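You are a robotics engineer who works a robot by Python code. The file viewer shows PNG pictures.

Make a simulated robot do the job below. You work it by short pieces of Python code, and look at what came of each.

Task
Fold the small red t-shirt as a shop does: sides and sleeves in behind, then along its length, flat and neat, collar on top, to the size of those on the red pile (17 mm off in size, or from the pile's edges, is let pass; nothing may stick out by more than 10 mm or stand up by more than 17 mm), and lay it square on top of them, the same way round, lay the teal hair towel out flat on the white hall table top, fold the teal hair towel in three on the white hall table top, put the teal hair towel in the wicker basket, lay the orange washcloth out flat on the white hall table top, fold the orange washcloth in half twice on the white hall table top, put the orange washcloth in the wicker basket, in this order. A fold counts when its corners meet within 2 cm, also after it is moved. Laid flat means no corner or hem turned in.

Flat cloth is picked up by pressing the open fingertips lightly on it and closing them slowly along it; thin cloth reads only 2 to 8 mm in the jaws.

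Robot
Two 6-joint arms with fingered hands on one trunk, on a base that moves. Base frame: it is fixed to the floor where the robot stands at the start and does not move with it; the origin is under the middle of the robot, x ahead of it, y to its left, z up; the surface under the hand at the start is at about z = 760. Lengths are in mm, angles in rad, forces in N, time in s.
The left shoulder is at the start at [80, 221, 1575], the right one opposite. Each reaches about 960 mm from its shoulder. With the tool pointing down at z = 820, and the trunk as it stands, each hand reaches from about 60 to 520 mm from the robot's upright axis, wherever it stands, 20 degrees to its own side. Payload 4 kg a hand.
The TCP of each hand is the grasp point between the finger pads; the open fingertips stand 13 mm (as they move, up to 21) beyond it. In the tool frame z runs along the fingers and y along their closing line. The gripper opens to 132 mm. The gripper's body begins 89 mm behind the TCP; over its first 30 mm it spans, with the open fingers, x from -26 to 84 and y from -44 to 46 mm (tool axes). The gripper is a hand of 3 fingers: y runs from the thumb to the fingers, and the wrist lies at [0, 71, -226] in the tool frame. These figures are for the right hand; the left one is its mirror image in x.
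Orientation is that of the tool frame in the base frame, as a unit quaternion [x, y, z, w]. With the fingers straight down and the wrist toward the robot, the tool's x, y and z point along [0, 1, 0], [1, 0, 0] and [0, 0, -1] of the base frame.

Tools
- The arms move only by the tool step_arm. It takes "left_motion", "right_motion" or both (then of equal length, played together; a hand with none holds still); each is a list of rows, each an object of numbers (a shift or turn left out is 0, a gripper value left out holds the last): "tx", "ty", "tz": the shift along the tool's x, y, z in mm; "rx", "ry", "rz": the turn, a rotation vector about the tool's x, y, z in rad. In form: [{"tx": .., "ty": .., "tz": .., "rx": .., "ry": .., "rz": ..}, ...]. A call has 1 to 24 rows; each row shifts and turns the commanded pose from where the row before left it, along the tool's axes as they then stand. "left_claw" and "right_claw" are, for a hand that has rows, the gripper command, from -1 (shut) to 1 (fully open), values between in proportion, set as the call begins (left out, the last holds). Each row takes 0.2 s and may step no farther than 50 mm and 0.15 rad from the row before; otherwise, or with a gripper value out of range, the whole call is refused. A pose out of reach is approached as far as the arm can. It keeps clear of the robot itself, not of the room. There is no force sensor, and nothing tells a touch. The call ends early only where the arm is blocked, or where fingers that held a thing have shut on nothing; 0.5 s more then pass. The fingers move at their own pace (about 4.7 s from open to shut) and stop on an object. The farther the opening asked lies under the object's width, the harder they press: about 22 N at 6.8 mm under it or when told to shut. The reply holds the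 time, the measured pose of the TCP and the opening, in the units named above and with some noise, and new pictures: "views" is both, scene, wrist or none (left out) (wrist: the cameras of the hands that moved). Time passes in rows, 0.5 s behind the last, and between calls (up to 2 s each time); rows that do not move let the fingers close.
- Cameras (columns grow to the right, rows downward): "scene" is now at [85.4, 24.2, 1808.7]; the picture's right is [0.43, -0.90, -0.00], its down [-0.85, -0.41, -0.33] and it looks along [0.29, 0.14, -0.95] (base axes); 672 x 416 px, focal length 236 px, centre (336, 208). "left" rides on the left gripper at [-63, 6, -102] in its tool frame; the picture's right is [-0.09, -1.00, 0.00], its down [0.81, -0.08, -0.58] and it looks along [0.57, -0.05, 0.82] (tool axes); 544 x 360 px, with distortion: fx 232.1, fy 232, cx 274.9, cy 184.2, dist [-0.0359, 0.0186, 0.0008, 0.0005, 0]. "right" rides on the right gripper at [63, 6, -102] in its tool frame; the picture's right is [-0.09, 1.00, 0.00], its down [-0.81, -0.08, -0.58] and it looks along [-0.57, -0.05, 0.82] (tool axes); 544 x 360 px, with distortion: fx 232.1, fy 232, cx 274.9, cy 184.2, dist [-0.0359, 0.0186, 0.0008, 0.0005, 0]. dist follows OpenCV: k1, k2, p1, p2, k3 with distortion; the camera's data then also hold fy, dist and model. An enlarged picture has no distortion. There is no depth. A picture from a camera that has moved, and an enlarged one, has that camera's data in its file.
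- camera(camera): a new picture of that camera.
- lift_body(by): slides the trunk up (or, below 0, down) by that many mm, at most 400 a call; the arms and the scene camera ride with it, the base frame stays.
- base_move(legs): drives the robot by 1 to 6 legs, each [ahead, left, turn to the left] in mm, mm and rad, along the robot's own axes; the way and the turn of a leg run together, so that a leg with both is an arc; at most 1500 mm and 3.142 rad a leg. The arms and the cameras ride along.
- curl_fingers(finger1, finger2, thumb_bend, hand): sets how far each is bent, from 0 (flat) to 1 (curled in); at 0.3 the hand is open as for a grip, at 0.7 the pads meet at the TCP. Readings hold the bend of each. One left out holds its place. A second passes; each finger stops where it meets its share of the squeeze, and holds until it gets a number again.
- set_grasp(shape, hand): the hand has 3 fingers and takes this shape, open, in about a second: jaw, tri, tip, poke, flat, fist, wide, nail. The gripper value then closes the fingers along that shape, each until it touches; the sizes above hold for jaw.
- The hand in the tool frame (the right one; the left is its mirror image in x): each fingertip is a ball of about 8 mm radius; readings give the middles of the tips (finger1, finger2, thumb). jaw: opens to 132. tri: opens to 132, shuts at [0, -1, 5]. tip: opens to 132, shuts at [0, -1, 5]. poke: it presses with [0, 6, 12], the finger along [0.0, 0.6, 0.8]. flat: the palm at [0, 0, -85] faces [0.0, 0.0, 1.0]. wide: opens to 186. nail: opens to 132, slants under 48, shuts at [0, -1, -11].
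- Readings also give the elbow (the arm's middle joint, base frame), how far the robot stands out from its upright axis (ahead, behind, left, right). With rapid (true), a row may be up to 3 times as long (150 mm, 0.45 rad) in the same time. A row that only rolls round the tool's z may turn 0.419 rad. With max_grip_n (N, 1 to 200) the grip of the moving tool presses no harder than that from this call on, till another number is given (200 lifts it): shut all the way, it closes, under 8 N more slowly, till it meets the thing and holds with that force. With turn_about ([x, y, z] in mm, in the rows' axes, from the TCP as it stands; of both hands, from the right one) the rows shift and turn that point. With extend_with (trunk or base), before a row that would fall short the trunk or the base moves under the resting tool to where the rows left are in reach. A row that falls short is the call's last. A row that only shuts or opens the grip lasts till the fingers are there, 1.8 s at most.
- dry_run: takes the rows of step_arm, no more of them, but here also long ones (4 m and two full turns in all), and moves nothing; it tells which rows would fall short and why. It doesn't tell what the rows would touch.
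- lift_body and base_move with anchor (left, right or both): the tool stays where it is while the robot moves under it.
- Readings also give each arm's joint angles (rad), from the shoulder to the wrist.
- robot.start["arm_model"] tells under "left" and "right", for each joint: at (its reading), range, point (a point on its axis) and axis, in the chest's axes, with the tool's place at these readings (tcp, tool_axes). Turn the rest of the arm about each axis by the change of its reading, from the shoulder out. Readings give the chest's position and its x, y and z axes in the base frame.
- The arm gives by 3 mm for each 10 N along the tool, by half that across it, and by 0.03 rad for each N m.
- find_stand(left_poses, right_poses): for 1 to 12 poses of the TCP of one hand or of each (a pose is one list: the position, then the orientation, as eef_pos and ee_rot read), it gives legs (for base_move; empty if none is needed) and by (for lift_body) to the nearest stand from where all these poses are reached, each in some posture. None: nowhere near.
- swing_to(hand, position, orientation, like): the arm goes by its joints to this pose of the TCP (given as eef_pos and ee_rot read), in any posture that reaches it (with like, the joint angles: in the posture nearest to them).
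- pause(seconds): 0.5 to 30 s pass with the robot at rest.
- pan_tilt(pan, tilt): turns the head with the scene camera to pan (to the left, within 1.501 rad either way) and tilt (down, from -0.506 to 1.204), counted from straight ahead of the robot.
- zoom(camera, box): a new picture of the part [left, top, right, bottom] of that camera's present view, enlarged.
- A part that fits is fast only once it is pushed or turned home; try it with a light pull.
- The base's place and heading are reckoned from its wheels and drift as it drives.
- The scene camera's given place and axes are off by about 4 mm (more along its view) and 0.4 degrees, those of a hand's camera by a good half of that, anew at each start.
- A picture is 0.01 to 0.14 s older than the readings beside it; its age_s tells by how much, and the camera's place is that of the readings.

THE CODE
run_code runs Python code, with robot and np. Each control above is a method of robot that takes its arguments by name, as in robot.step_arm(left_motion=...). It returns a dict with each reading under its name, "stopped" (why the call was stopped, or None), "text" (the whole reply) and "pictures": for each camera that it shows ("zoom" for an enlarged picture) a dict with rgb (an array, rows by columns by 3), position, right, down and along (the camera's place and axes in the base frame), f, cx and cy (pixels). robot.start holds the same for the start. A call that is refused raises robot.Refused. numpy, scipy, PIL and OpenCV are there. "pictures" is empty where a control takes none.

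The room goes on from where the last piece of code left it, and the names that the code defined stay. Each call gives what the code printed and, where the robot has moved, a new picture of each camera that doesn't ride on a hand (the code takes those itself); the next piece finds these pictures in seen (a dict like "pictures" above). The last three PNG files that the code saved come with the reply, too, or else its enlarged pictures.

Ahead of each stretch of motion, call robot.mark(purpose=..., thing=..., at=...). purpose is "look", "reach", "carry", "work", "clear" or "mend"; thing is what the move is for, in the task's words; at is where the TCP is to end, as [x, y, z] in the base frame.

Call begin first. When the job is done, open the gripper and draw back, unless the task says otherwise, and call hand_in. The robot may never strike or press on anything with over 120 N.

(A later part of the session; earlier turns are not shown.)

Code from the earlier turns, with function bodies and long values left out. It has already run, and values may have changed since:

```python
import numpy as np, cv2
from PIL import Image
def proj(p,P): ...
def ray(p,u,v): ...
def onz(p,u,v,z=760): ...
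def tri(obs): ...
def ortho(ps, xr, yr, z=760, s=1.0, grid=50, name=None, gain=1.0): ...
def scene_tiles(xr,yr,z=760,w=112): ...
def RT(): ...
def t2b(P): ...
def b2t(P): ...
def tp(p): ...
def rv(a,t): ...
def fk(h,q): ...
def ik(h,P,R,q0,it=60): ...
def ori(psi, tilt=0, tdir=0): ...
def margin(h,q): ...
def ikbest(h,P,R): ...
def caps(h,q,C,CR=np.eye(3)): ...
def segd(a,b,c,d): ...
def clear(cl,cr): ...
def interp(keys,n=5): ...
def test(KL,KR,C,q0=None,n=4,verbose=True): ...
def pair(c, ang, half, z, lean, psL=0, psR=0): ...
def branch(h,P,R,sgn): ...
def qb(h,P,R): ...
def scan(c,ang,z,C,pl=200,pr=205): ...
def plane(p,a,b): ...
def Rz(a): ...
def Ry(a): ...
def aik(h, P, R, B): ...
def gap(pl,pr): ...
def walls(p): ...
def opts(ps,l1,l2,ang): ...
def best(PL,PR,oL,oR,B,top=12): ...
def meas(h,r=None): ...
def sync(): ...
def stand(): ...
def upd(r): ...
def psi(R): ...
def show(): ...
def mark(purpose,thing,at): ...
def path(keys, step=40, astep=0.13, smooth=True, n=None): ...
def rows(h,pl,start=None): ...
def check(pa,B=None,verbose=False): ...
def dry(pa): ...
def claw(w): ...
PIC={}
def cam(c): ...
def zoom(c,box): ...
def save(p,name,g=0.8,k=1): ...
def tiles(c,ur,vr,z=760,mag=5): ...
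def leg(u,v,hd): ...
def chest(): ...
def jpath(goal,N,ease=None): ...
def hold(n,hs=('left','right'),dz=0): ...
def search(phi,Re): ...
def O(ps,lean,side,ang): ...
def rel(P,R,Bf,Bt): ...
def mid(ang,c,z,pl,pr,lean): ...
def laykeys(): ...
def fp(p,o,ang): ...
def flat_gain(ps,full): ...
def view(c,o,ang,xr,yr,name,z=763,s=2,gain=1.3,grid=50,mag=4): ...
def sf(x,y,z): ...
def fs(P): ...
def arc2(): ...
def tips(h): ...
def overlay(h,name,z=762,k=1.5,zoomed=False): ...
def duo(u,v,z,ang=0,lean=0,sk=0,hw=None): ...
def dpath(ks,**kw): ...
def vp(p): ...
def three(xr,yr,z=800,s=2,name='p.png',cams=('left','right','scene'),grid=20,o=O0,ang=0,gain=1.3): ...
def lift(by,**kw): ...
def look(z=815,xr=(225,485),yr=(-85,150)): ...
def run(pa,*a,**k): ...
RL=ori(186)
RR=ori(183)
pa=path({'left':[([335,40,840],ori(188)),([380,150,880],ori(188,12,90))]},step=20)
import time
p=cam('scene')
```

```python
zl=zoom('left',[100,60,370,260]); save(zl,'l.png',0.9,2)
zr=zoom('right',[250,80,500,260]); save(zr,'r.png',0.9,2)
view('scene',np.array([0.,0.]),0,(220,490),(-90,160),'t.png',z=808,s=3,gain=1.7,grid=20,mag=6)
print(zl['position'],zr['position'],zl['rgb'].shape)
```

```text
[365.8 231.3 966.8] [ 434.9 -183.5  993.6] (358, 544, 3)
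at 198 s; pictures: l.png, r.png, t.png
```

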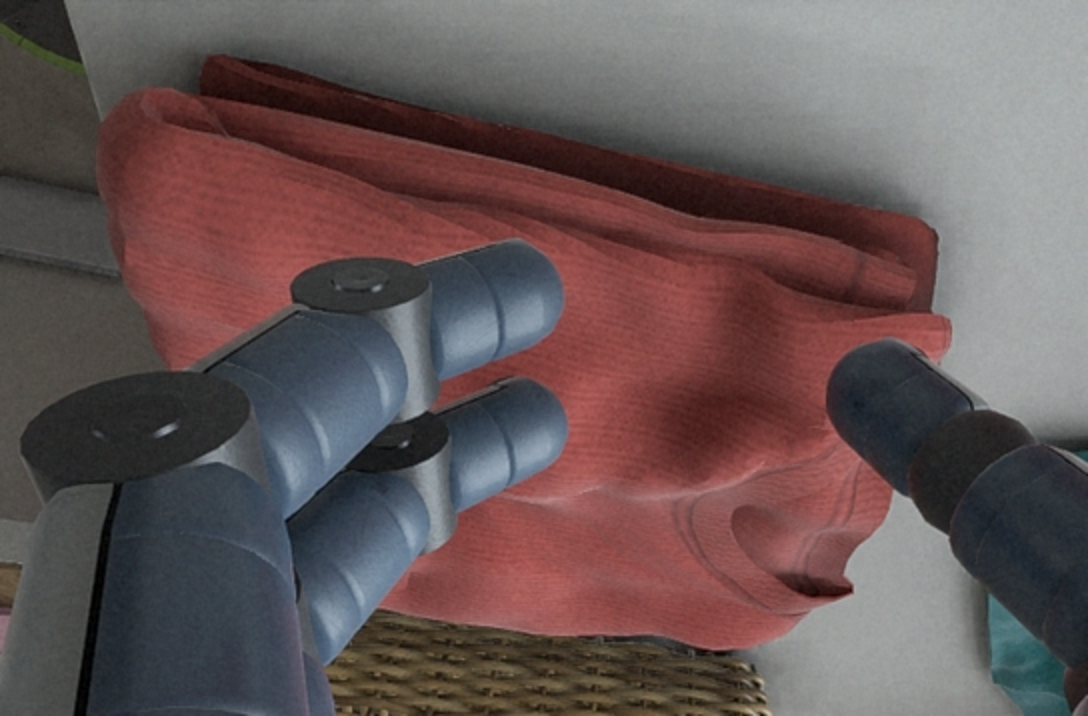

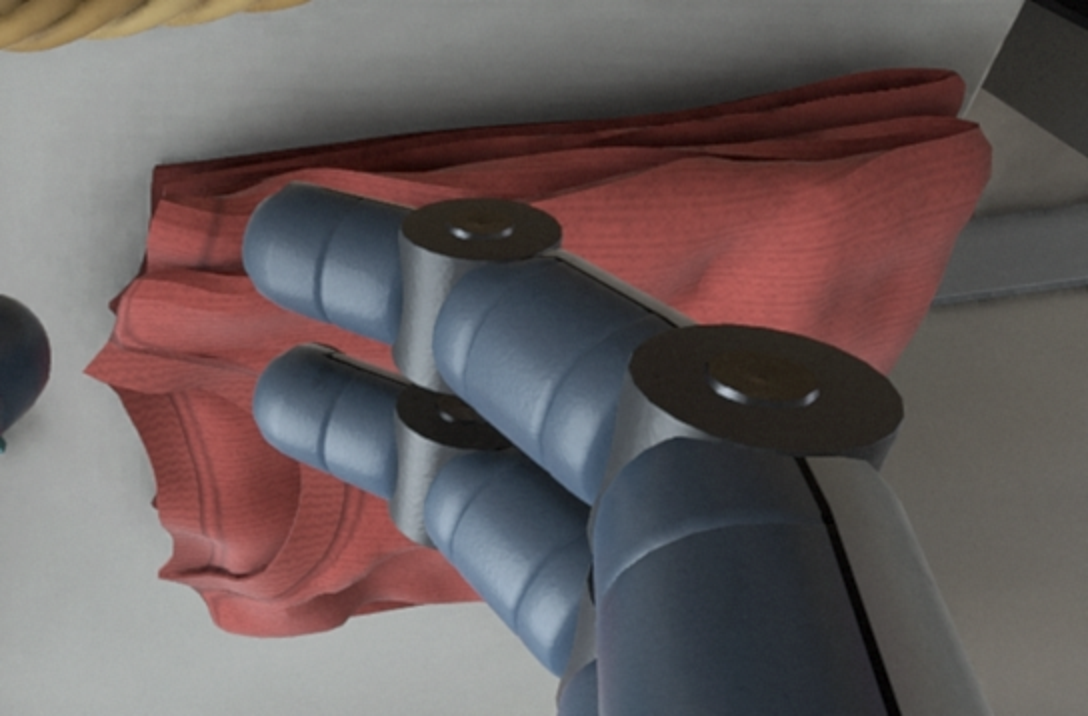

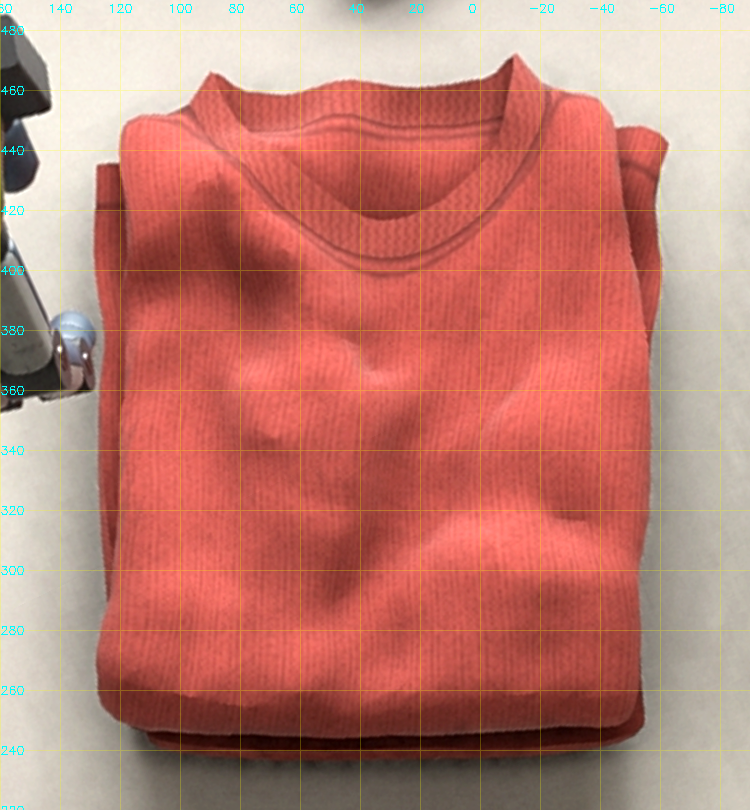

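```python
def onv(p,u,v,V):
    d=ray(p,u,v);o=np.array(p['position']);return o+d*(V-o[1])/d[1]
for px in [(215,622),(240,634),(275,638),(320,634),(350,617),(400,608),(470,603)]:
    print(px,[np.round(onv(zr,px[0]/2,px[1]/2,V)).tolist() for V in (90,105,118)])
print()
for px in [(400,615),(500,632),(600,636),(660,640),(720,651),(760,645),(800,620),(852,595)]:
    print(px,[np.round(onv(zl,px[0]/2,px[1]/2,V)).tolist() for V in (-10,-30,-48)])
print()
for px in [(520,500),(600,497),(680,495),(760,470),(820,450)]:
    print(px,[np.round(onv(zl,px[0]/2,px[1]/2,V)).tolist() for V in (40,55,70,85)])
```

```text
(215, 622) [[449.0, 90.0, 821.0], [450.0, 105.0, 812.0], [451.0, 118.0, 803.0]]
(240, 634) [[441.0, 90.0, 827.0], [442.0, 105.0, 818.0], [442.0, 118.0, 810.0]]
(275, 638) [[430.0, 90.0, 830.0], [430.0, 105.0, 821.0], [429.0, 118.0, 813.0]]
(320, 634) [[415.0, 90.0, 830.0], [414.0, 105.0, 821.0], [413.0, 118.0, 814.0]]
(350, 617) [[404.0, 90.0, 825.0], [402.0, 105.0, 816.0], [401.0, 118.0, 808.0]]
(400, 608) [[387.0, 90.0, 824.0], [384.0, 105.0, 815.0], [382.0, 118.0, 807.0]]
(470, 603) [[364.0, 90.0, 825.0], [360.0, 105.0, 816.0], [357.0, 118.0, 808.0]]

(400, 615) [[320.0, -10.0, 833.0], [316.0, -30.0, 822.0], [313.0, -48.0, 812.0]]
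(500, 632) [[352.0, -10.0, 834.0], [351.0, -30.0, 823.0], [350.0, -48.0, 813.0]]
(600, 636) [[384.0, -10.0, 830.0], [385.0, -30.0, 819.0], [387.0, -48.0, 809.0]]
(660, 640) [[404.0, -10.0, 828.0], [407.0, -30.0, 817.0], [410.0, -48.0, 806.0]]
(720, 651) [[425.0, -10.0, 829.0], [429.0, -30.0, 818.0], [434.0, -48.0, 807.0]]
(760, 645) [[439.0, -10.0, 824.0], [445.0, -30.0, 813.0], [450.0, -48.0, 802.0]]
(800, 620) [[454.0, -10.0, 812.0], [461.0, -30.0, 799.0], [468.0, -48.0, 788.0]]
(852, 595) [[475.0, -10.0, 798.0], [484.0, -30.0, 784.0], [492.0, -48.0, 771.0]]

(520, 500) [[352.0, 40.0, 819.0], [353.0, 55.0, 830.0], [354.0, 70.0, 842.0], [355.0, 85.0, 854.0]]
(600, 497) [[375.0, 40.0, 813.0], [374.0, 55.0, 825.0], [373.0, 70.0, 837.0], [373.0, 85.0, 849.0]]
(680, 495) [[399.0, 40.0, 806.0], [396.0, 55.0, 819.0], [394.0, 70.0, 832.0], [391.0, 85.0, 844.0]]
(760, 470) [[425.0, 40.0, 790.0], [420.0, 55.0, 804.0], [415.0, 70.0, 818.0], [411.0, 85.0, 832.0]]
(820, 450) [[446.0, 40.0, 776.0], [440.0, 55.0, 791.0], [434.0, 70.0, 806.0], [427.0, 85.0, 821.0]]
at 198 s; pictures: none, as the robot has not moved
```

```python
TS={c:tiles(c,(240,480),(-70,135),810,mag=6 if c=='scene' else 4) for c in('scene','left','right')}
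def tex(ps,z,off=(0,0),s=2):
    im=ortho(ps,(240+off[0],480+off[0]),(-70+off[1],135+off[1]),z=z,s=s,grid=0).astype(np.float32)
    red=((im[...,0]>im[...,1]*1.35)&(im[...,0]>40)).astype(np.float32)
    g=np.log(im.sum(-1)+10);g=cv2.GaussianBlur(g,(0,0),1.0)-cv2.GaussianBlur(g,(0,0),5)
    return np.clip(g,-0.04,0.04),cv2.erode(red,np.ones((9,9)))
zs=np.arange(792,836,0.5)
def sweep(a,b,off=(0,0),sg=9):
    C=[]
    for z in zs:
        A,ma=tex(TS[a],z,off);Bm,mb=tex(TS[b],z);m=ma*mb;G=lambda x:cv2.GaussianBlur(x,(0,0),sg)
        C.append(G(A*Bm*m)/np.sqrt(G(A*A*m)*G(Bm*Bm*m)+1e-12)*(G(m)>0.5))
    return np.array(C)
t0=time.time()
for du in(-3,-2,-1,0,1,2,3):
    zs=np.arange(796,830,1.0)
    C=sweep('scene','left',(du,0));print(du,np.round(np.percentile(C.max(0)[C.max(0)>0],[50,80,95]),3),round(time.time()-t0))
```

```text
-3 [0.3 0.4 0.5] 4
-2 [0.3 0.4 0.6] 7
-1 [0.3 0.4 0.6] 11
0 [0.3 0.5 0.6] 14
1 [0.4 0.6 0.7] 18
2 [0.3 0.5 0.6] 21
3 [0.3 0.4 0.6] 25
at 198 s; pictures: 981_zoom.png, 982_zoom.png, 983_zoom.png
```

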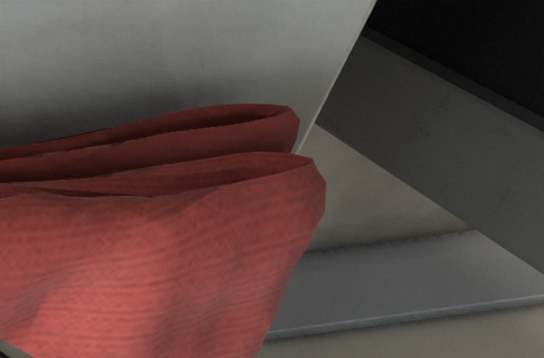

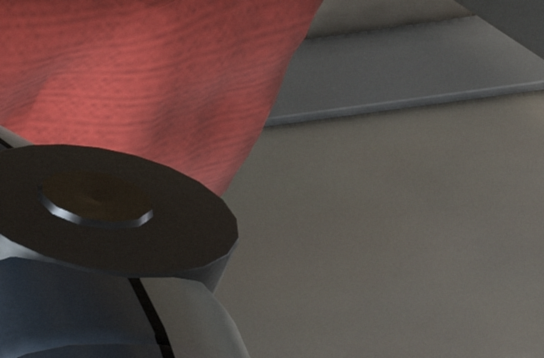

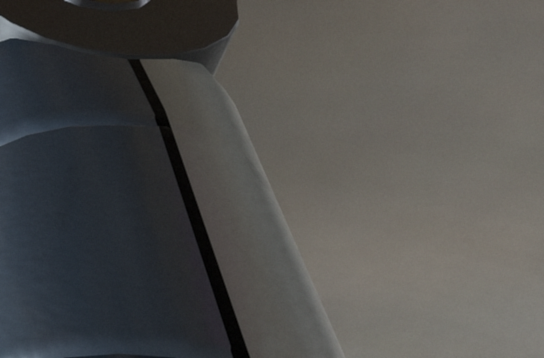

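```python
zs=np.arange(792,836,0.5)
def hm(C,th=0.42):
    Cs=C; zi=zs[Cs.argmax(0)];sc=Cs.max(0)
    im=cv2.applyColorMap(np.clip((zi-795)/35*255,0,255).astype(np.uint8),cv2.COLORMAP_JET)[...,::-1].copy();im[sc<th]=0
    im=cv2.resize(im,None,fx=2,fy=2,interpolation=cv2.INTER_NEAREST)
    for r in range(20,zi.shape[0],30):
        for c in range(15,zi.shape[1],30):
            if sc[r,c]>th: cv2.putText(im,'%d'%(zi[r,c]),(2*c-14,2*r+4),0,0.45,(255,255,255) if zi[r,c]<803 or zi[r,c]>824 else (0,0,0),1)
    for u in range(240,481,20):cv2.putText(im,str(u),(0,(480-u)*4+4),0,0.45,(255,255,0),1)
    for v in range(-60,135,20):cv2.putText(im,str(v),((135-v)*4-10,12),0,0.45,(255,255,0),1)
    return im
CL=sweep('scene','left',(1,0),7)
sc_={}
zs0=zs
for du in(-3,-2,-1,0,1,2,3):
    zs=np.arange(796,830,1.0);C=sweep('scene','right',(du,0));sc_[du]=np.percentile(C.max(0)[C.max(0)>0],85)
print(sc_);zs=zs0
CRr=sweep('scene','right',(max(sc_,key=sc_.get),0),7)
Image.fromarray(np.concatenate([hm(CL,0.5),hm(CRr,0.5)],1)).save('p.png')
```

```text
{-3: np.float32(0.4902808), -2: np.float32(0.48800373), -1: np.float32(0.49492937), 0: np.float32(0.5049771), 1: np.float32(0.5326885), 2: np.float32(0.49834633), 3: np.float32(0.46908408)}
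at 198 s; pictures: p.png
```

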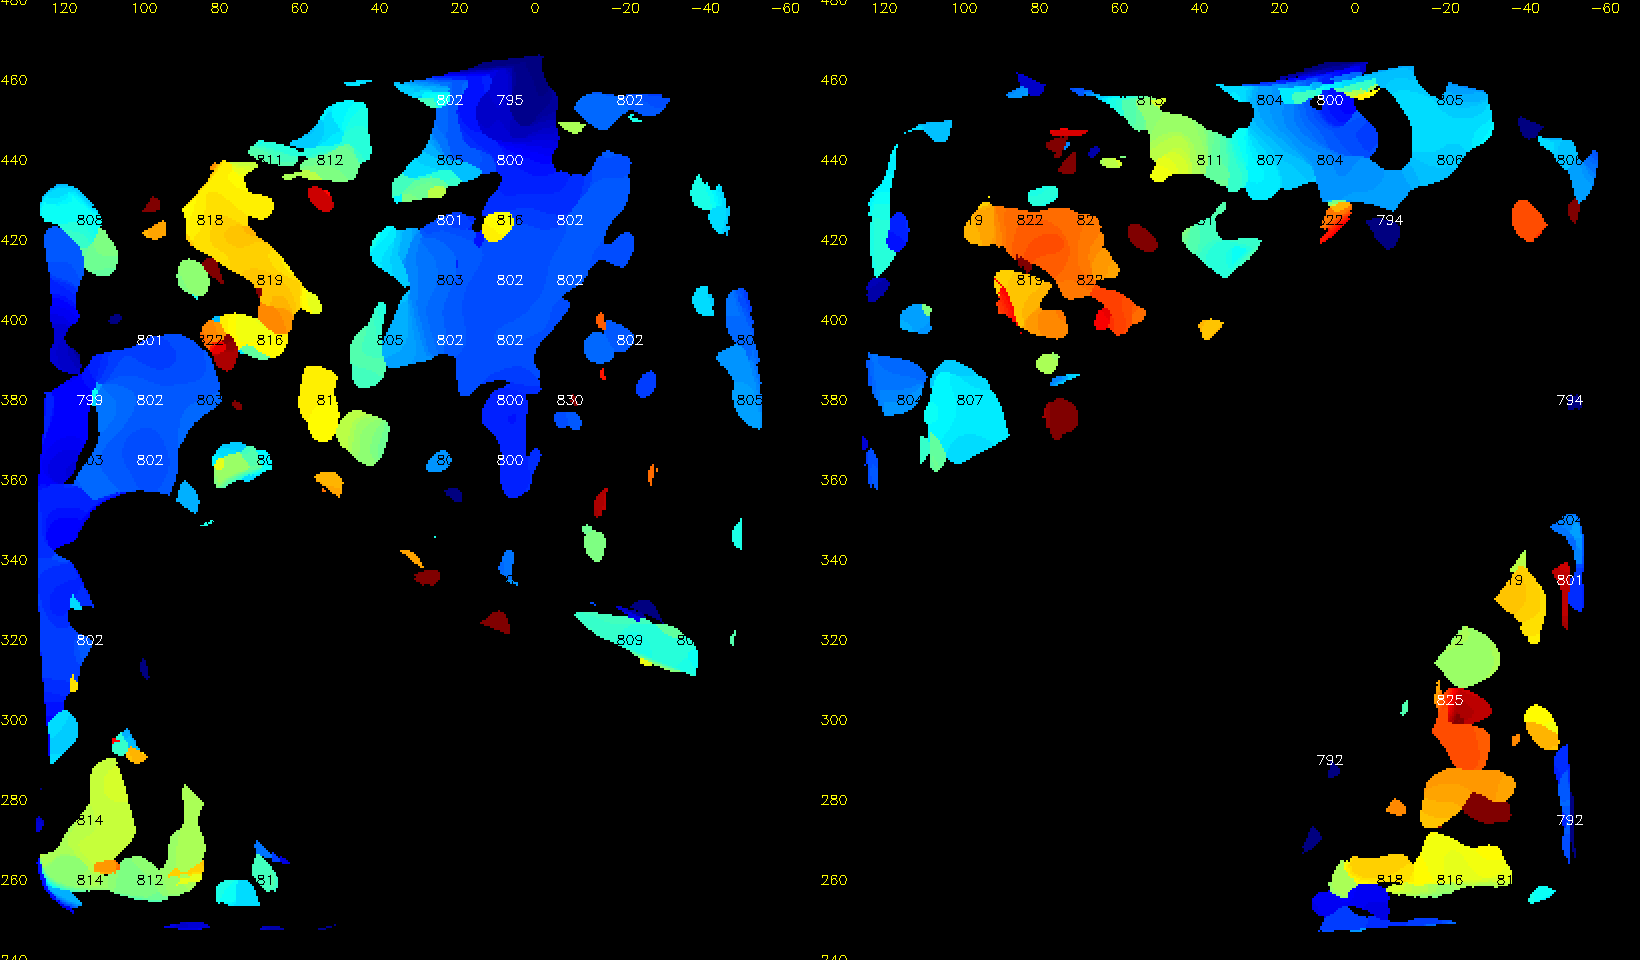

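```python
oL=ori(195);oR=ori(174)
dL=np.array([np.cos(np.radians(195)),np.sin(np.radians(195)),0])
PL=np.array([419,79,0.])-27*dL;PR=np.array([317,-23,0.])
print(PL)
pa=path({'left':[(PL+[0,8,868],oL),(PL+[0,0,845],oL)],'right':[(PR+[5,-8,868],oR),(PR+[0,0,845],oR)]},step=35)
check(pa,verbose=True);dry(pa)
```

```text
[445.1  86.    0. ]
rows 5 margin L 0.55@0 R 0.29@0 gap 43@4 wall 304@0 jump 0.10 0.18
0 [-0.38, -0.29, 1.91, -0.27, -0.98, -2.46] 0.55 [-0.27, -0.32, 2.01, -0.14, -1.0, -2.71] 0.29 166 304
1 [-0.43, -0.21, 1.84, -0.36, -1.04, -2.38] 0.63 [-0.42, -0.39, 2.03, -0.29, -1.01, -2.53] 0.47 121 312
2 [-0.49, -0.15, 1.78, -0.44, -1.09, -2.3] 0.70 [-0.57, -0.41, 2.02, -0.43, -1.05, -2.35] 0.54 84 322
3 [-0.54, -0.1, 1.71, -0.52, -1.14, -2.23] 0.77 [-0.7, -0.41, 1.98, -0.53, -1.1, -2.21] 0.58 57 331
4 [-0.58, -0.07, 1.61, -0.57, -1.1, -2.15] 0.85 [-0.77, -0.39, 1.89, -0.59, -1.08, -2.1] 0.68 43 337
every row is in reach
left fingertips at the last pose, as now bent (base frame): [[397.0, 150.0, 840.0], [408.0, 128.0, 840.0], [455.0, 162.0, 841.0]]
right fingertips at the last pose, as now bent (base frame): [[296.0, 11.0, 840.0], [295.0, 35.0, 840.0], [338.0, 25.0, 841.0]]
at 198 s; pictures: scene
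```

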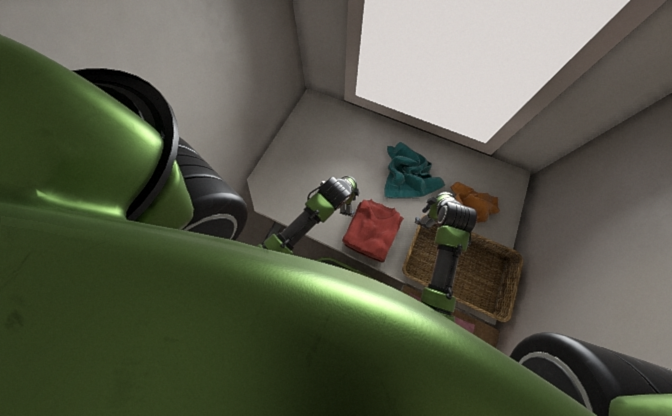

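```python
mark('work','small red t-shirt: pat flat on the pile',PL+[0,0,810])
run(pa);show()
def heights(name='p.png',du=(1,1),sg=7,th=0.5):
    global TS,zs,HL,HR
    TS={c:tiles(c,(240,480),(-70,135),810,mag=6 if c=='scene' else 3.5) for c in('scene','left','right')}
    zs=np.arange(792,836,0.5);HL=sweep('scene','left',(du[0],-1.5),sg);HR=sweep('scene','right',(du[1],-1.5),sg)
    Image.fromarray(np.concatenate([hm(HL,th),hm(HR,th)],1)).save(name)
heights()
three((230,490),(-90,160),z=812,s=2,name='t.png')
```

```text
left [445.5  85.4 845.4] err [ 0.4 -0.6  0.4] psi 195 rot err 0.004 w 39.2 tips [[-12.7, 27.6, 5.6], [12.3, 26.7, 4.6], [0.3, -28.9, 3.6]] [0.58, 0.58, 0.58]
right [316.5 -22.8 844.5] err [-0.5  0.2 -0.5] psi 174 rot err 0.004 w 26.0 tips [[12.0, 20.9, 5.1], [-11.7, 20.7, 5.3], [-0.2, -22.0, 3.9]] [0.62, 0.62, 0.62]
stand [  -1.9   43.7   -0.3 1492.4] t 199.7
at 200 s; pictures: scene, p.png, t.png
```

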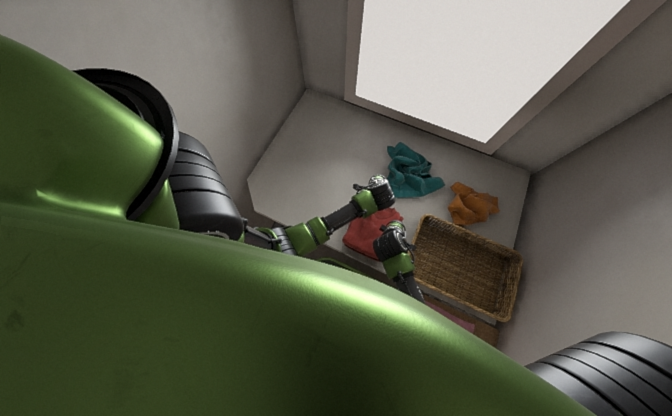

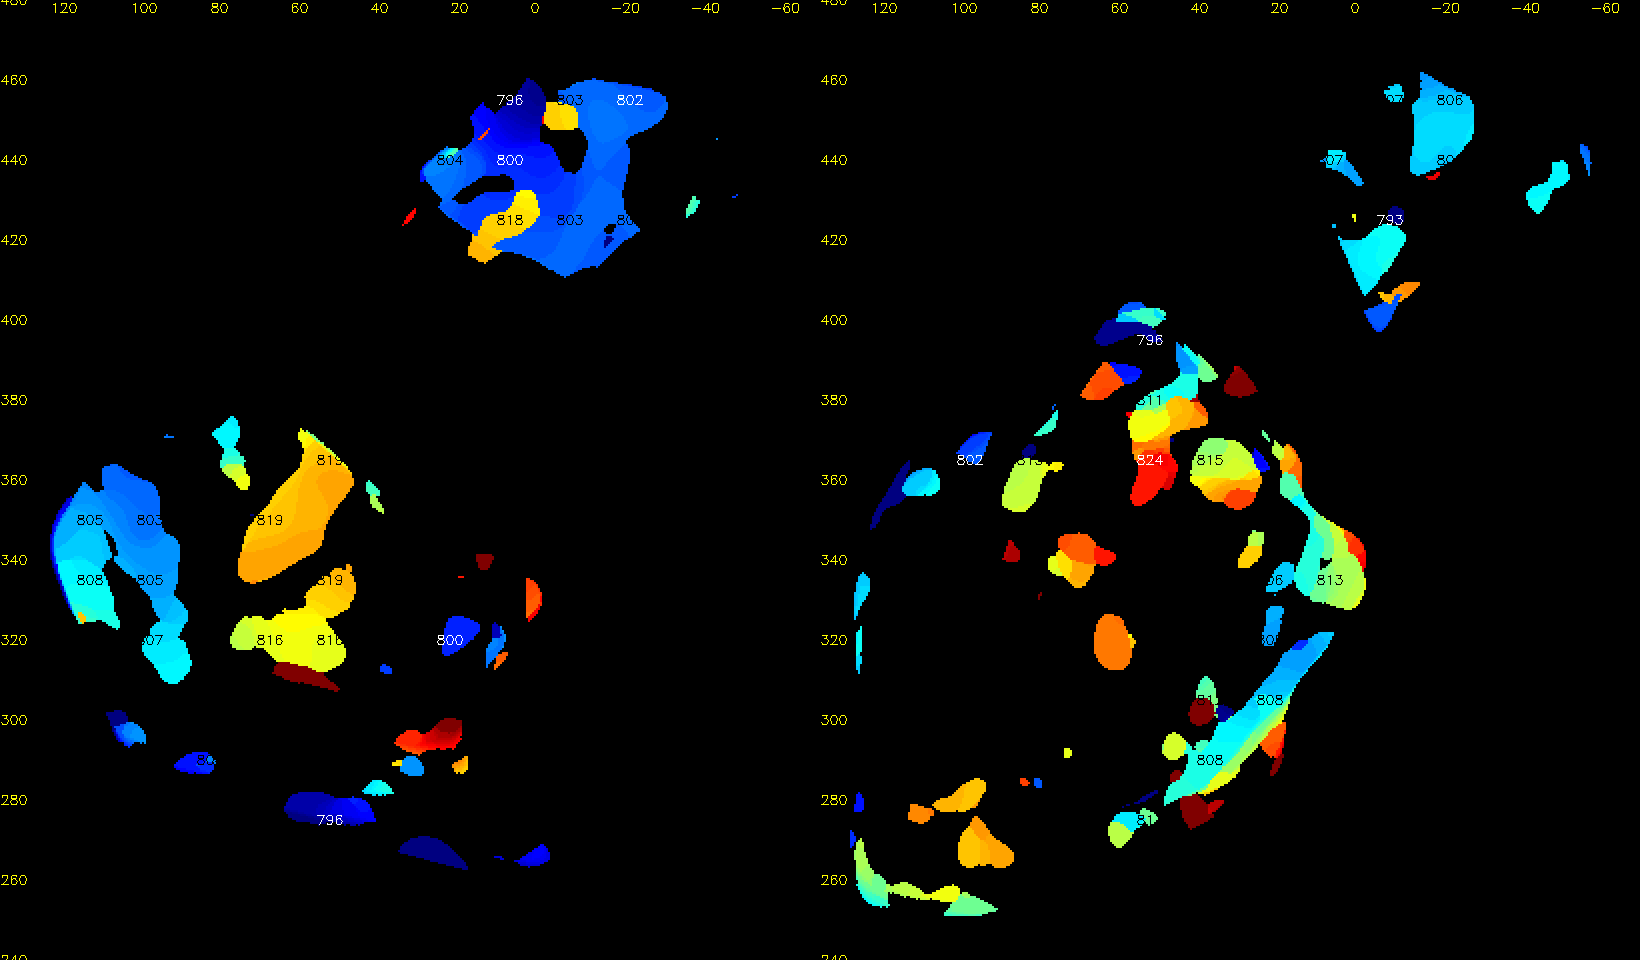

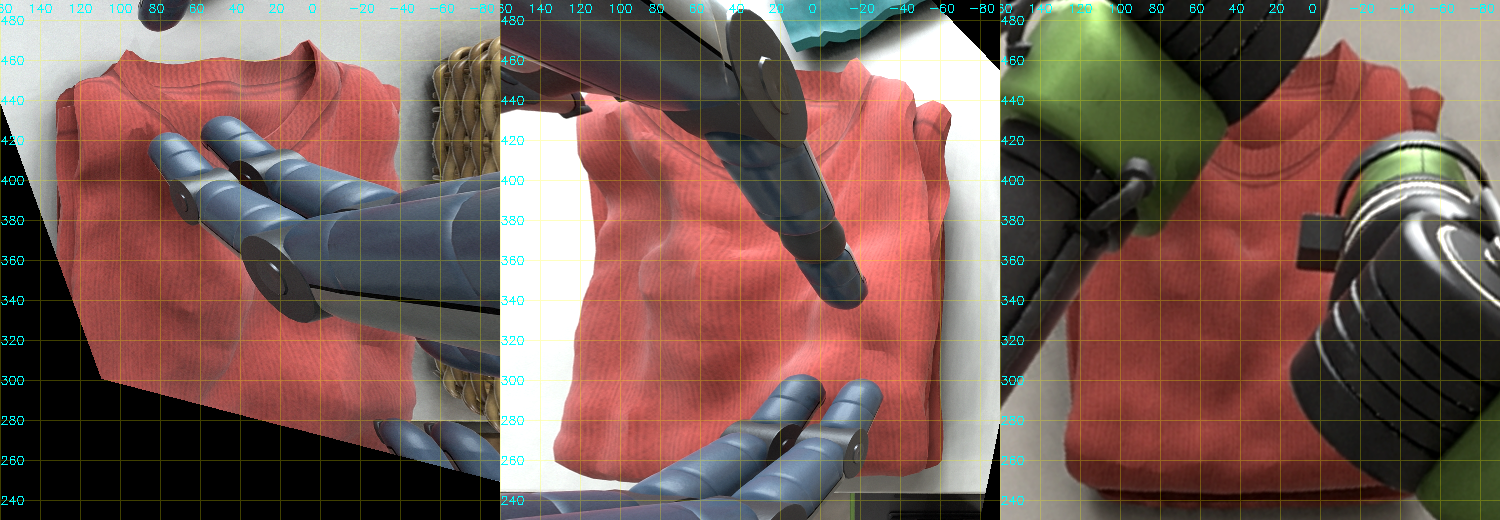

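```python
pa=path({'left':[(PL+[0,0,811],oL)],'right':[(PR+[0,0,811],oR)]},n=3)
pa={h:pl+[pl[-1]] for h,pl in pa.items()}
run(pa);show()
three((230,490),(-90,160),z=806,s=2,name='t.png')
oL2=ori(188);PL2=np.array([364,59,0.])
pa=path({'left':[(PL+[0,0,842],oL),(PL2+[14,4,852],oL2),(PL2+[0,0,846],oL2)],'right':[(PR+[0,0,842],oR),(PR+[10,-60,885],ori(174,6,-90)),(PR+[20,-75,895],ori(174,8,-90))]},step=30)
check(pa,verbose=True)
```

```text
left [445.2  85.8 812. ] err [ 0.1 -0.2  1. ] psi 195 rot err 0.004 w 39.5 tips [[-12.7, 27.6, 5.6], [12.3, 26.7, 4.6], [0.3, -28.9, 3.6]] [0.58, 0.58, 0.58]
right [316.8 -22.9 811.6] err [-0.2  0.1  0.6] psi 174 rot err 0.004 w 25.2 tips [[12.0, 20.9, 5.1], [-11.7, 20.7, 5.3], [-0.2, -22.0, 3.9]] [0.62, 0.62, 0.62]
stand [  -1.9   43.7   -0.3 1492.4] t 200.8
rows 5 margin L 0.82@4 R 0.36@4 gap 41@1 wall 302@4 jump 0.07 0.19
0 [-0.58, -0.07, 1.59, -0.57, -1.09, -2.14] 0.86 [-0.77, -0.38, 1.86, -0.6, -1.06, -2.09] 0.70 44 337
1 [-0.59, -0.09, 1.63, -0.56, -1.1, -2.17] 0.83 [-0.72, -0.41, 1.94, -0.55, -1.06, -2.15] 0.63 41 333
2 [-0.66, -0.14, 1.69, -0.57, -1.12, -2.16] 0.85 [-0.6, -0.47, 2.01, -0.46, -1.0, -2.28] 0.56 42 322
3 [-0.73, -0.19, 1.74, -0.58, -1.14, -2.13] 0.82 [-0.45, -0.5, 2.07, -0.33, -0.95, -2.45] 0.50 54 309
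4 [-0.78, -0.21, 1.75, -0.6, -1.15, -2.08] 0.82 [-0.29, -0.5, 2.1, -0.18, -0.92, -2.64] 0.36 73 302
at 201 s; pictures: scene, t.png
```

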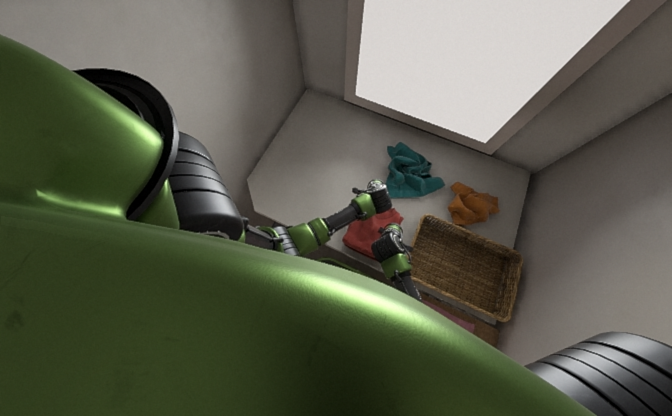

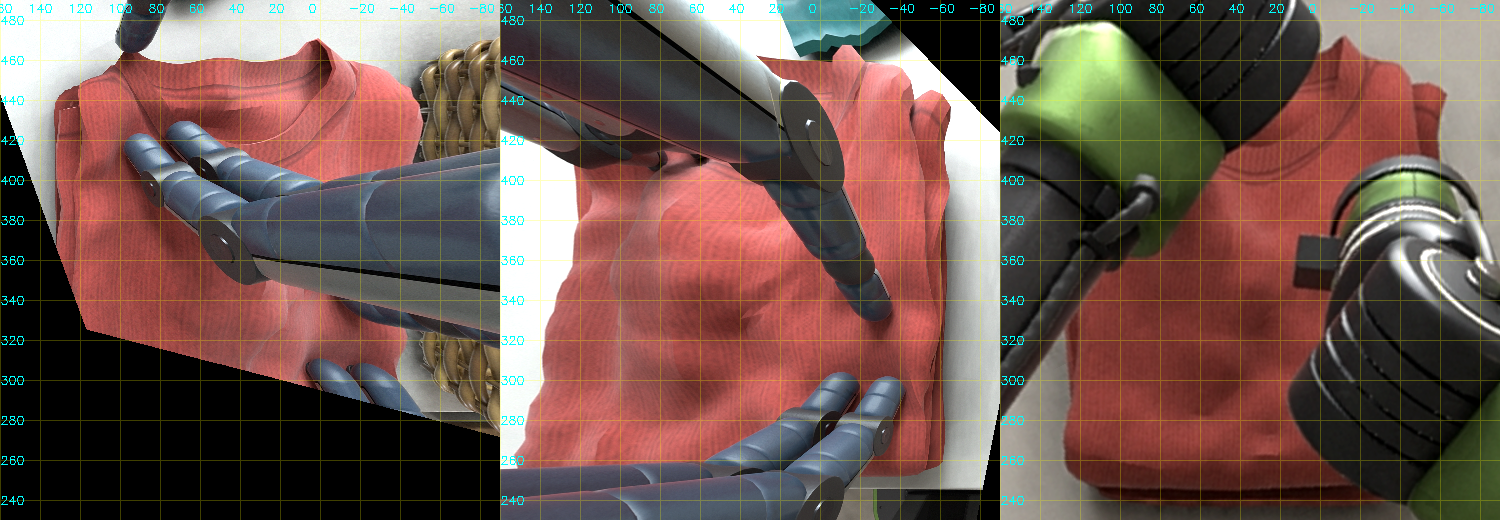

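```python
mark('work','small red t-shirt: pat flat on the pile',PL2+[0,0,811])
pa2={'left':[(PL2+[0,0,z],oL2) for z in(834,822,811,811)],'right':[pa['right'][-1]]*4}
run({h:pa[h]+pa2[h] for h in pa});show()
three((230,490),(-90,160),z=806,s=2,name='t.png')
save(cam('right'),'r.png',0.9,2)
```

```text
left [364.2  58.9 812.4] err [ 0.2 -0.1  1.4] psi 188 rot err 0.004 w 39.8 tips [[-12.7, 27.6, 5.6], [12.2, 27.8, 4.7], [0.3, -28.9, 3.6]] [0.58, 0.58, 0.58]
right [336.9 -98.  894.9] err [-0.1 -0.  -0.1] psi 174 rot err 0.002 w 25.2 tips [[12.0, 20.9, 5.1], [-12.1, 21.6, 5.7], [-0.2, -22.0, 3.9]] [0.62, 0.62, 0.62]
stand [  -1.9   43.7   -0.3 1492.4] t 203.3
at 203 s; pictures: scene, t.png, r.png
```

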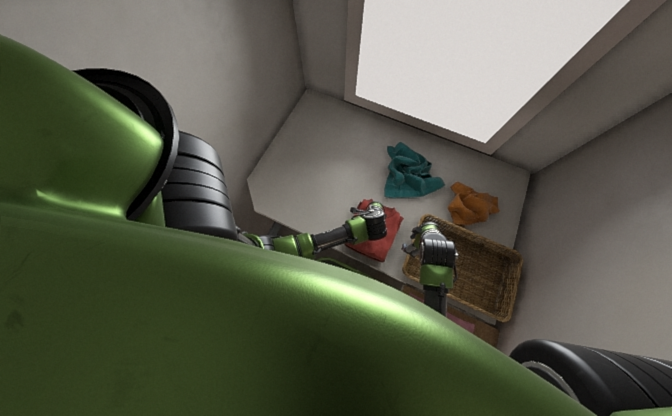

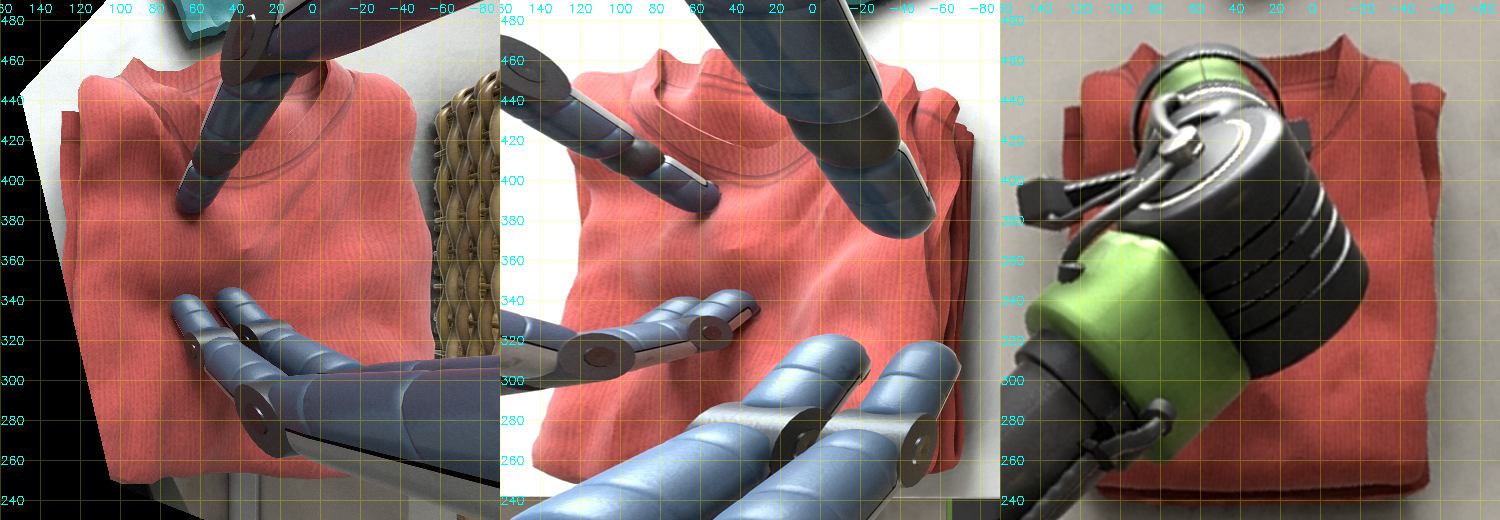

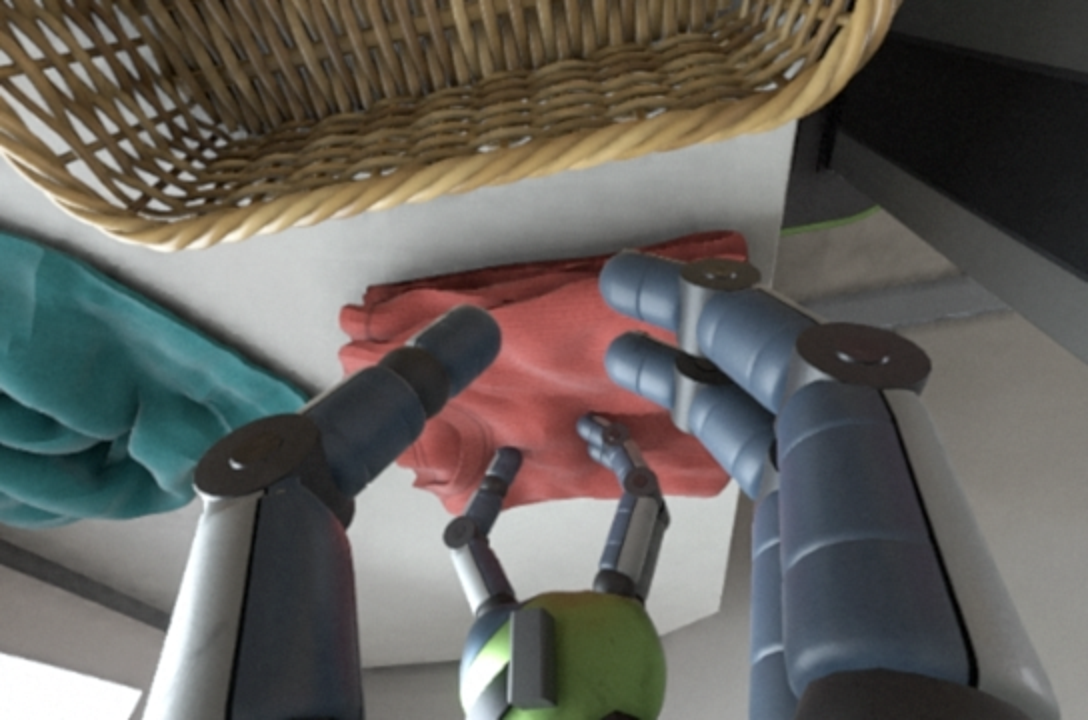

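```python
mark('clear','small red t-shirt',[390,150,885])
pa=path({'left':[(PL2+[0,0,845],oL2),([385,150,885],ori(190,12,90))],'right':[([355,-100,897],ori(174,8,-90)),([450,-110,905],ori(168,8,-90))]},step=34)
check(pa);run(pa,L=55,R=55);show()
heights(th=0.45)
view('scene',np.array([0.,0.]),0,(220,490),(-90,160),'t.png',z=808,s=3,gain=1.7,grid=20,mag=6)
save(zoom('left',[100,60,370,260]),'l.png',0.9,2)
```

```text
rows 4 margin L 0.49@3 R 0.32@0 gap 77@0 wall 287@2 jump 0.24 0.10
left [385.3 149.5 885.3] err [ 0.3 -0.5  0.3] psi 190 rot err 0.004 w 55.7 tips [[-12.6, 36.2, 4.9], [11.3, 35.0, 5.0], [0.2, -37.5, 3.2]] [0.53, 0.53, 0.53]
right [ 449.3 -109.7  904.7] err [-0.7  0.3 -0.3] psi 168 rot err 0.001 w 54.6 tips [[12.6, 35.7, 4.2], [-12.5, 35.2, 6.3], [-0.3, -37.1, 4.0]] [0.53, 0.53, 0.53]
stand [  -1.9   43.7   -0.3 1492.3] t 204.9
at 205 s; pictures: scene, p.png, t.png, l.png
```

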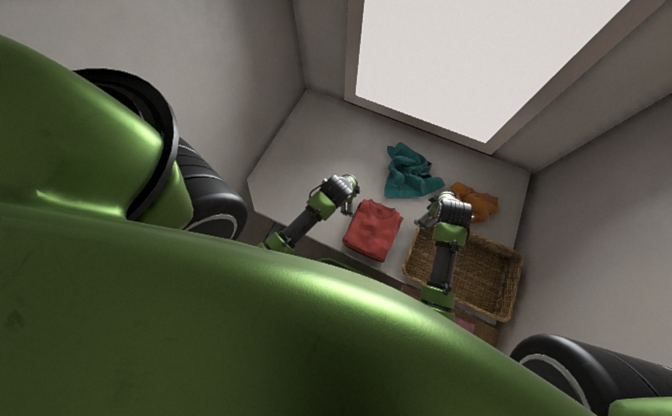

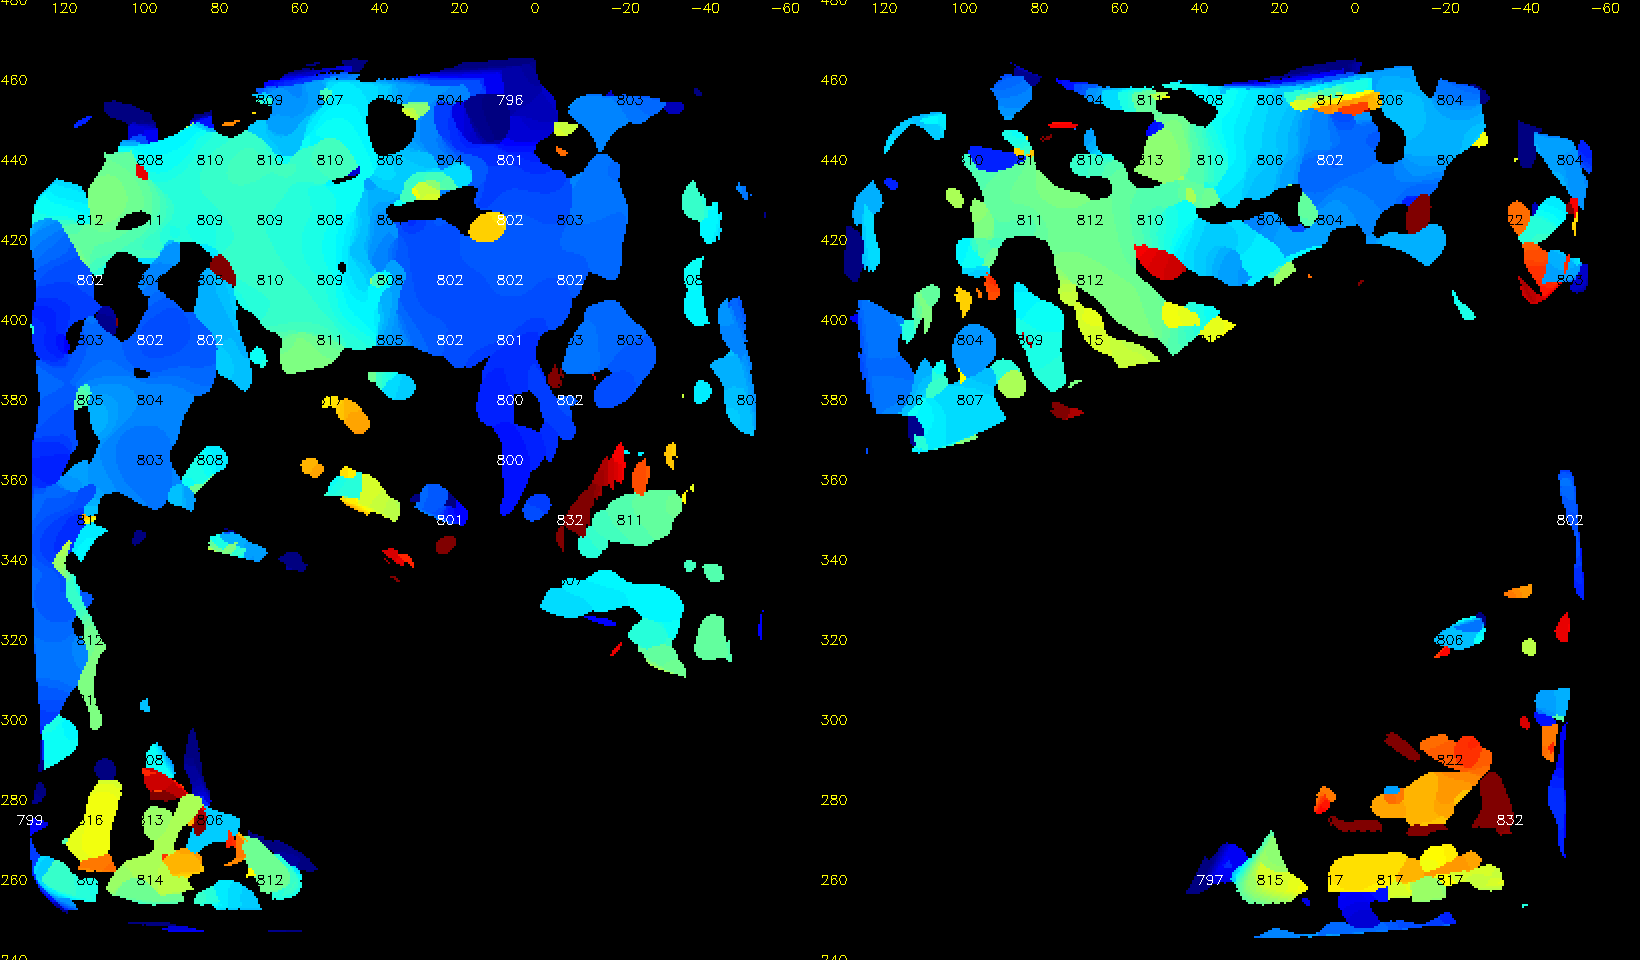

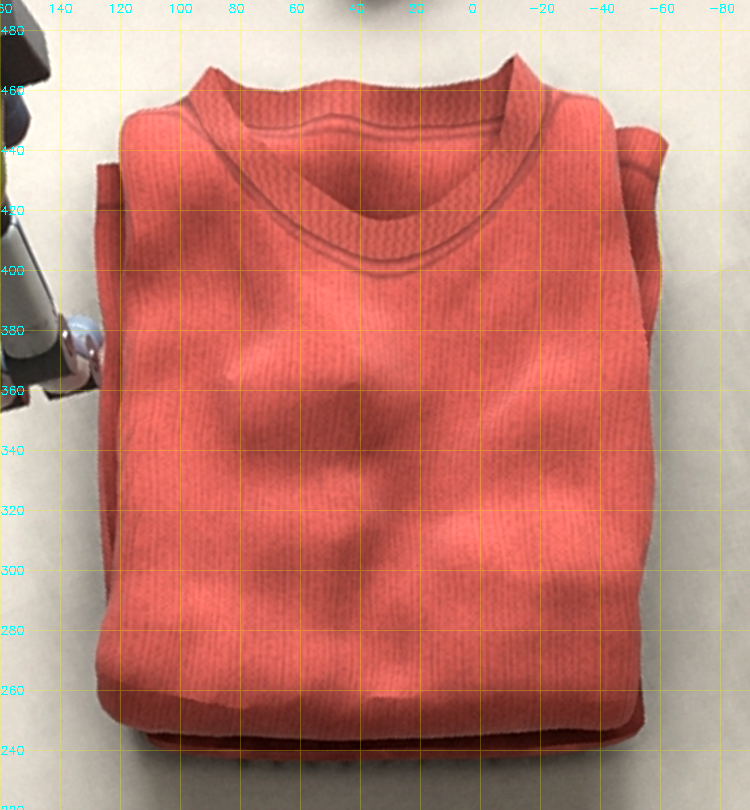

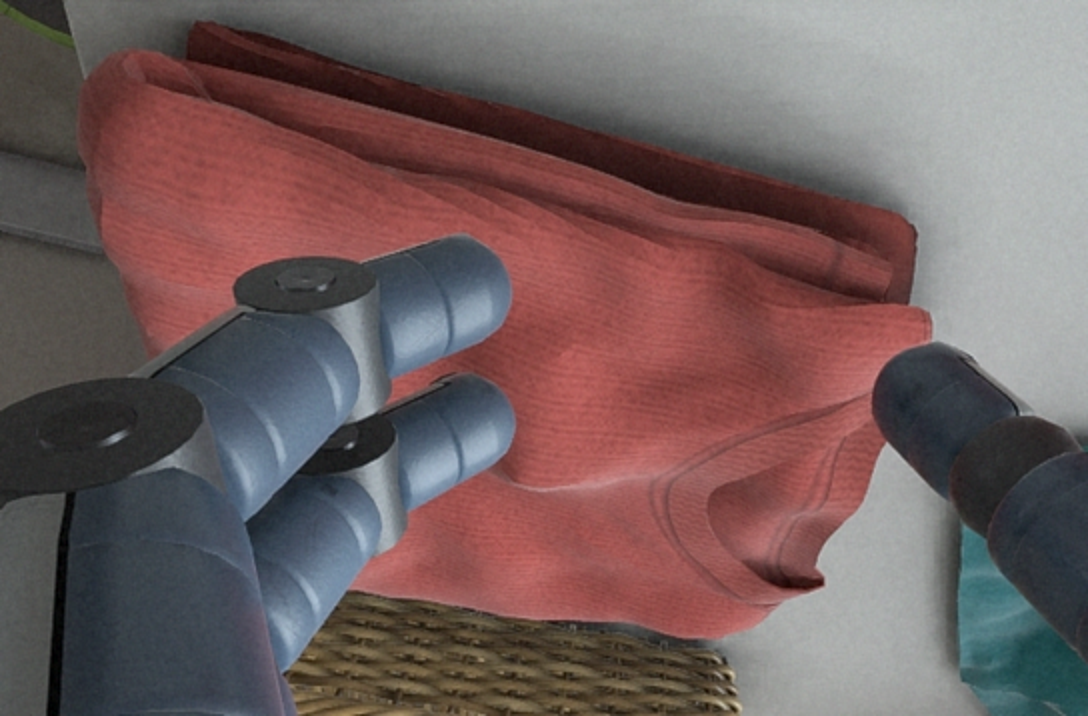

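```python
def prep(ps):
    out=[]
    for p in ps:
        im=p['rgb'].astype(np.float32);q=dict(p);q['g']=np.log(im.sum(-1)+10);q['red']=((im[...,0]>im[...,1]*1.35)&(im[...,0]>40)).astype(np.float32);out.append(q)
    return out
def samp(ps,P):
    c=P.reshape(-1,3).mean(0);bst=None
    for p in ps:
        uv=proj(p,c[None])[0];h,w=p['g'].shape;m=min(uv[0],w-uv[0],uv[1],h-uv[1])
        if np.isfinite(m) and(bst is None or m>bst[0]):bst=(m,p)
    p=bst[1];uv=np.nan_to_num(proj(p,P),nan=-99).astype(np.float32);sh=uv.shape
    a=uv.reshape(-1,sh[-2],2);return cv2.remap(p['g'],a[...,0],a[...,1],cv2.INTER_LINEAR).reshape(sh[:-1]),cv2.remap(p['red'],a[...,0],a[...,1],cv2.INTER_LINEAR).reshape(sh[:-1])
from scipy.ndimage import gaussian_filter as gf
def hpt(A,B,u,v,off=(1,-1.5),r=8):
    x=np.arange(-r,r+.1,0.6);X,Y=np.meshgrid(x,x,indexing='ij');zz=np.arange(797,829,0.6);bst=(0,0,0,0)
    for a in(-.5,-.25,0,.25,.5):
        for b in(-.5,-.25,0,.25,.5):
            P=np.stack(np.broadcast_arrays(u+X,v+Y,zz[:,None,None]+a*X+b*Y),-1)
            g1,m1=samp(A,P+[off[0],off[1],0]);g2,m2=samp(B,P);f=lambda g:gf(g,(0,.8,.8))-gf(g,(0,4,4));g1=f(g1);g2=f(g2)
            c=(g1*g2).sum((1,2))/np.sqrt((g1*g1).sum((1,2))*(g2*g2).sum((1,2))+1e-12)*(m1.mean((1,2))>.98)*(m2.mean((1,2))>.98)
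            if c.max()>bst[0]:bst=(c.max(),zz[c.argmax()],a,b)
    return bst
PS={c:prep(TS[c]) for c in TS};t0=time.time()
for c,us,vs in(('left',range(385,335,-8),range(76,25,-8)),('right',range(308,255,-8),range(12,-45,-8))):
    print(c,list(vs))
    for u in us:
        print(u,' '.join(('%d(%d)'%(h[1],h[0]*10) if h[0]>.5 else '  --  ') for h in[hpt(PS['scene'],PS[c],u,v) for v in vs]))
print(time.time()-t0)
```

```text
left [76, 68, 60, 52, 44, 36, 28]
385 806(7) 810(7) 814(6)   --     --   809(5)   --  
377   --   812(5) 816(6)   --     --     --     --  
369 810(5) 815(6) 818(6)   --     --     --     --  
361 813(5)   --     --   821(5) 817(5)   --     --  
353   --     --     --     --     --     --     --  
345   --     --     --     --     --     --     --  
337   --     --     --     --     --     --     --  
right [12, 4, -4, -12, -20, -28, -36, -44]
308   --     --     --     --     --     --     --   812(6)
300   --     --     --     --   821(6) 821(6) 819(6)   --  
292   --     --     --     --     --   823(5) 820(5)   --  
284   --     --     --   820(5) 821(5) 820(5) 819(5)   --  
276   --     --     --   820(5)   --   818(5)   --     --  
268   --     --   818(5) 818(5) 817(5)   --   816(5)   --  
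260 813(6) 813(5) 816(5) 816(5) 814(5)   --     --     --  
14.018070697784424
at 205 s; pictures: none, as the robot has not moved
```

```python
o3=ori(221);P3=np.array([319.5,15,0.])
mark('work','small red t-shirt: pat flat on the pile',P3+[0,0,809])
pa=path({'left':[(P3+[12,25,868],ori(215,2,90)),(P3+[0,0,848],o3)]},step=32)
pa['left']+=[(P3+[0,0,z],o3) for z in(834,821,809,809,809)]
check(pa);run(pa,L=94);show()
save(cam('right'),'r.png',0.9,2)
```

```text
rows 10 margin L 0.36@4 R 0.32@0 gap 30@4 wall 283@1 jump 0.25 0.00
left [319.6  14.4 810.4] err [ 0.1 -0.6  1.4] psi 221 rot err 0.003 w 94.6 tips [[-12.2, 54.5, 4.8], [12.0, 54.9, 4.5], [-0.2, -55.6, 4.2]] [0.41, 0.42, 0.41]
right [ 449.6 -110.2  904.6] err [-0.4 -0.2 -0.4] psi 168 rot err 0.002 w 54.6 tips [[12.6, 35.7, 4.2], [-12.5, 35.2, 6.3], [-0.3, -37.1, 4.0]] [0.53, 0.53, 0.53]
stand [  -1.9   43.7   -0.3 1492.4] t 207.0
at 207 s; pictures: scene, r.png
```

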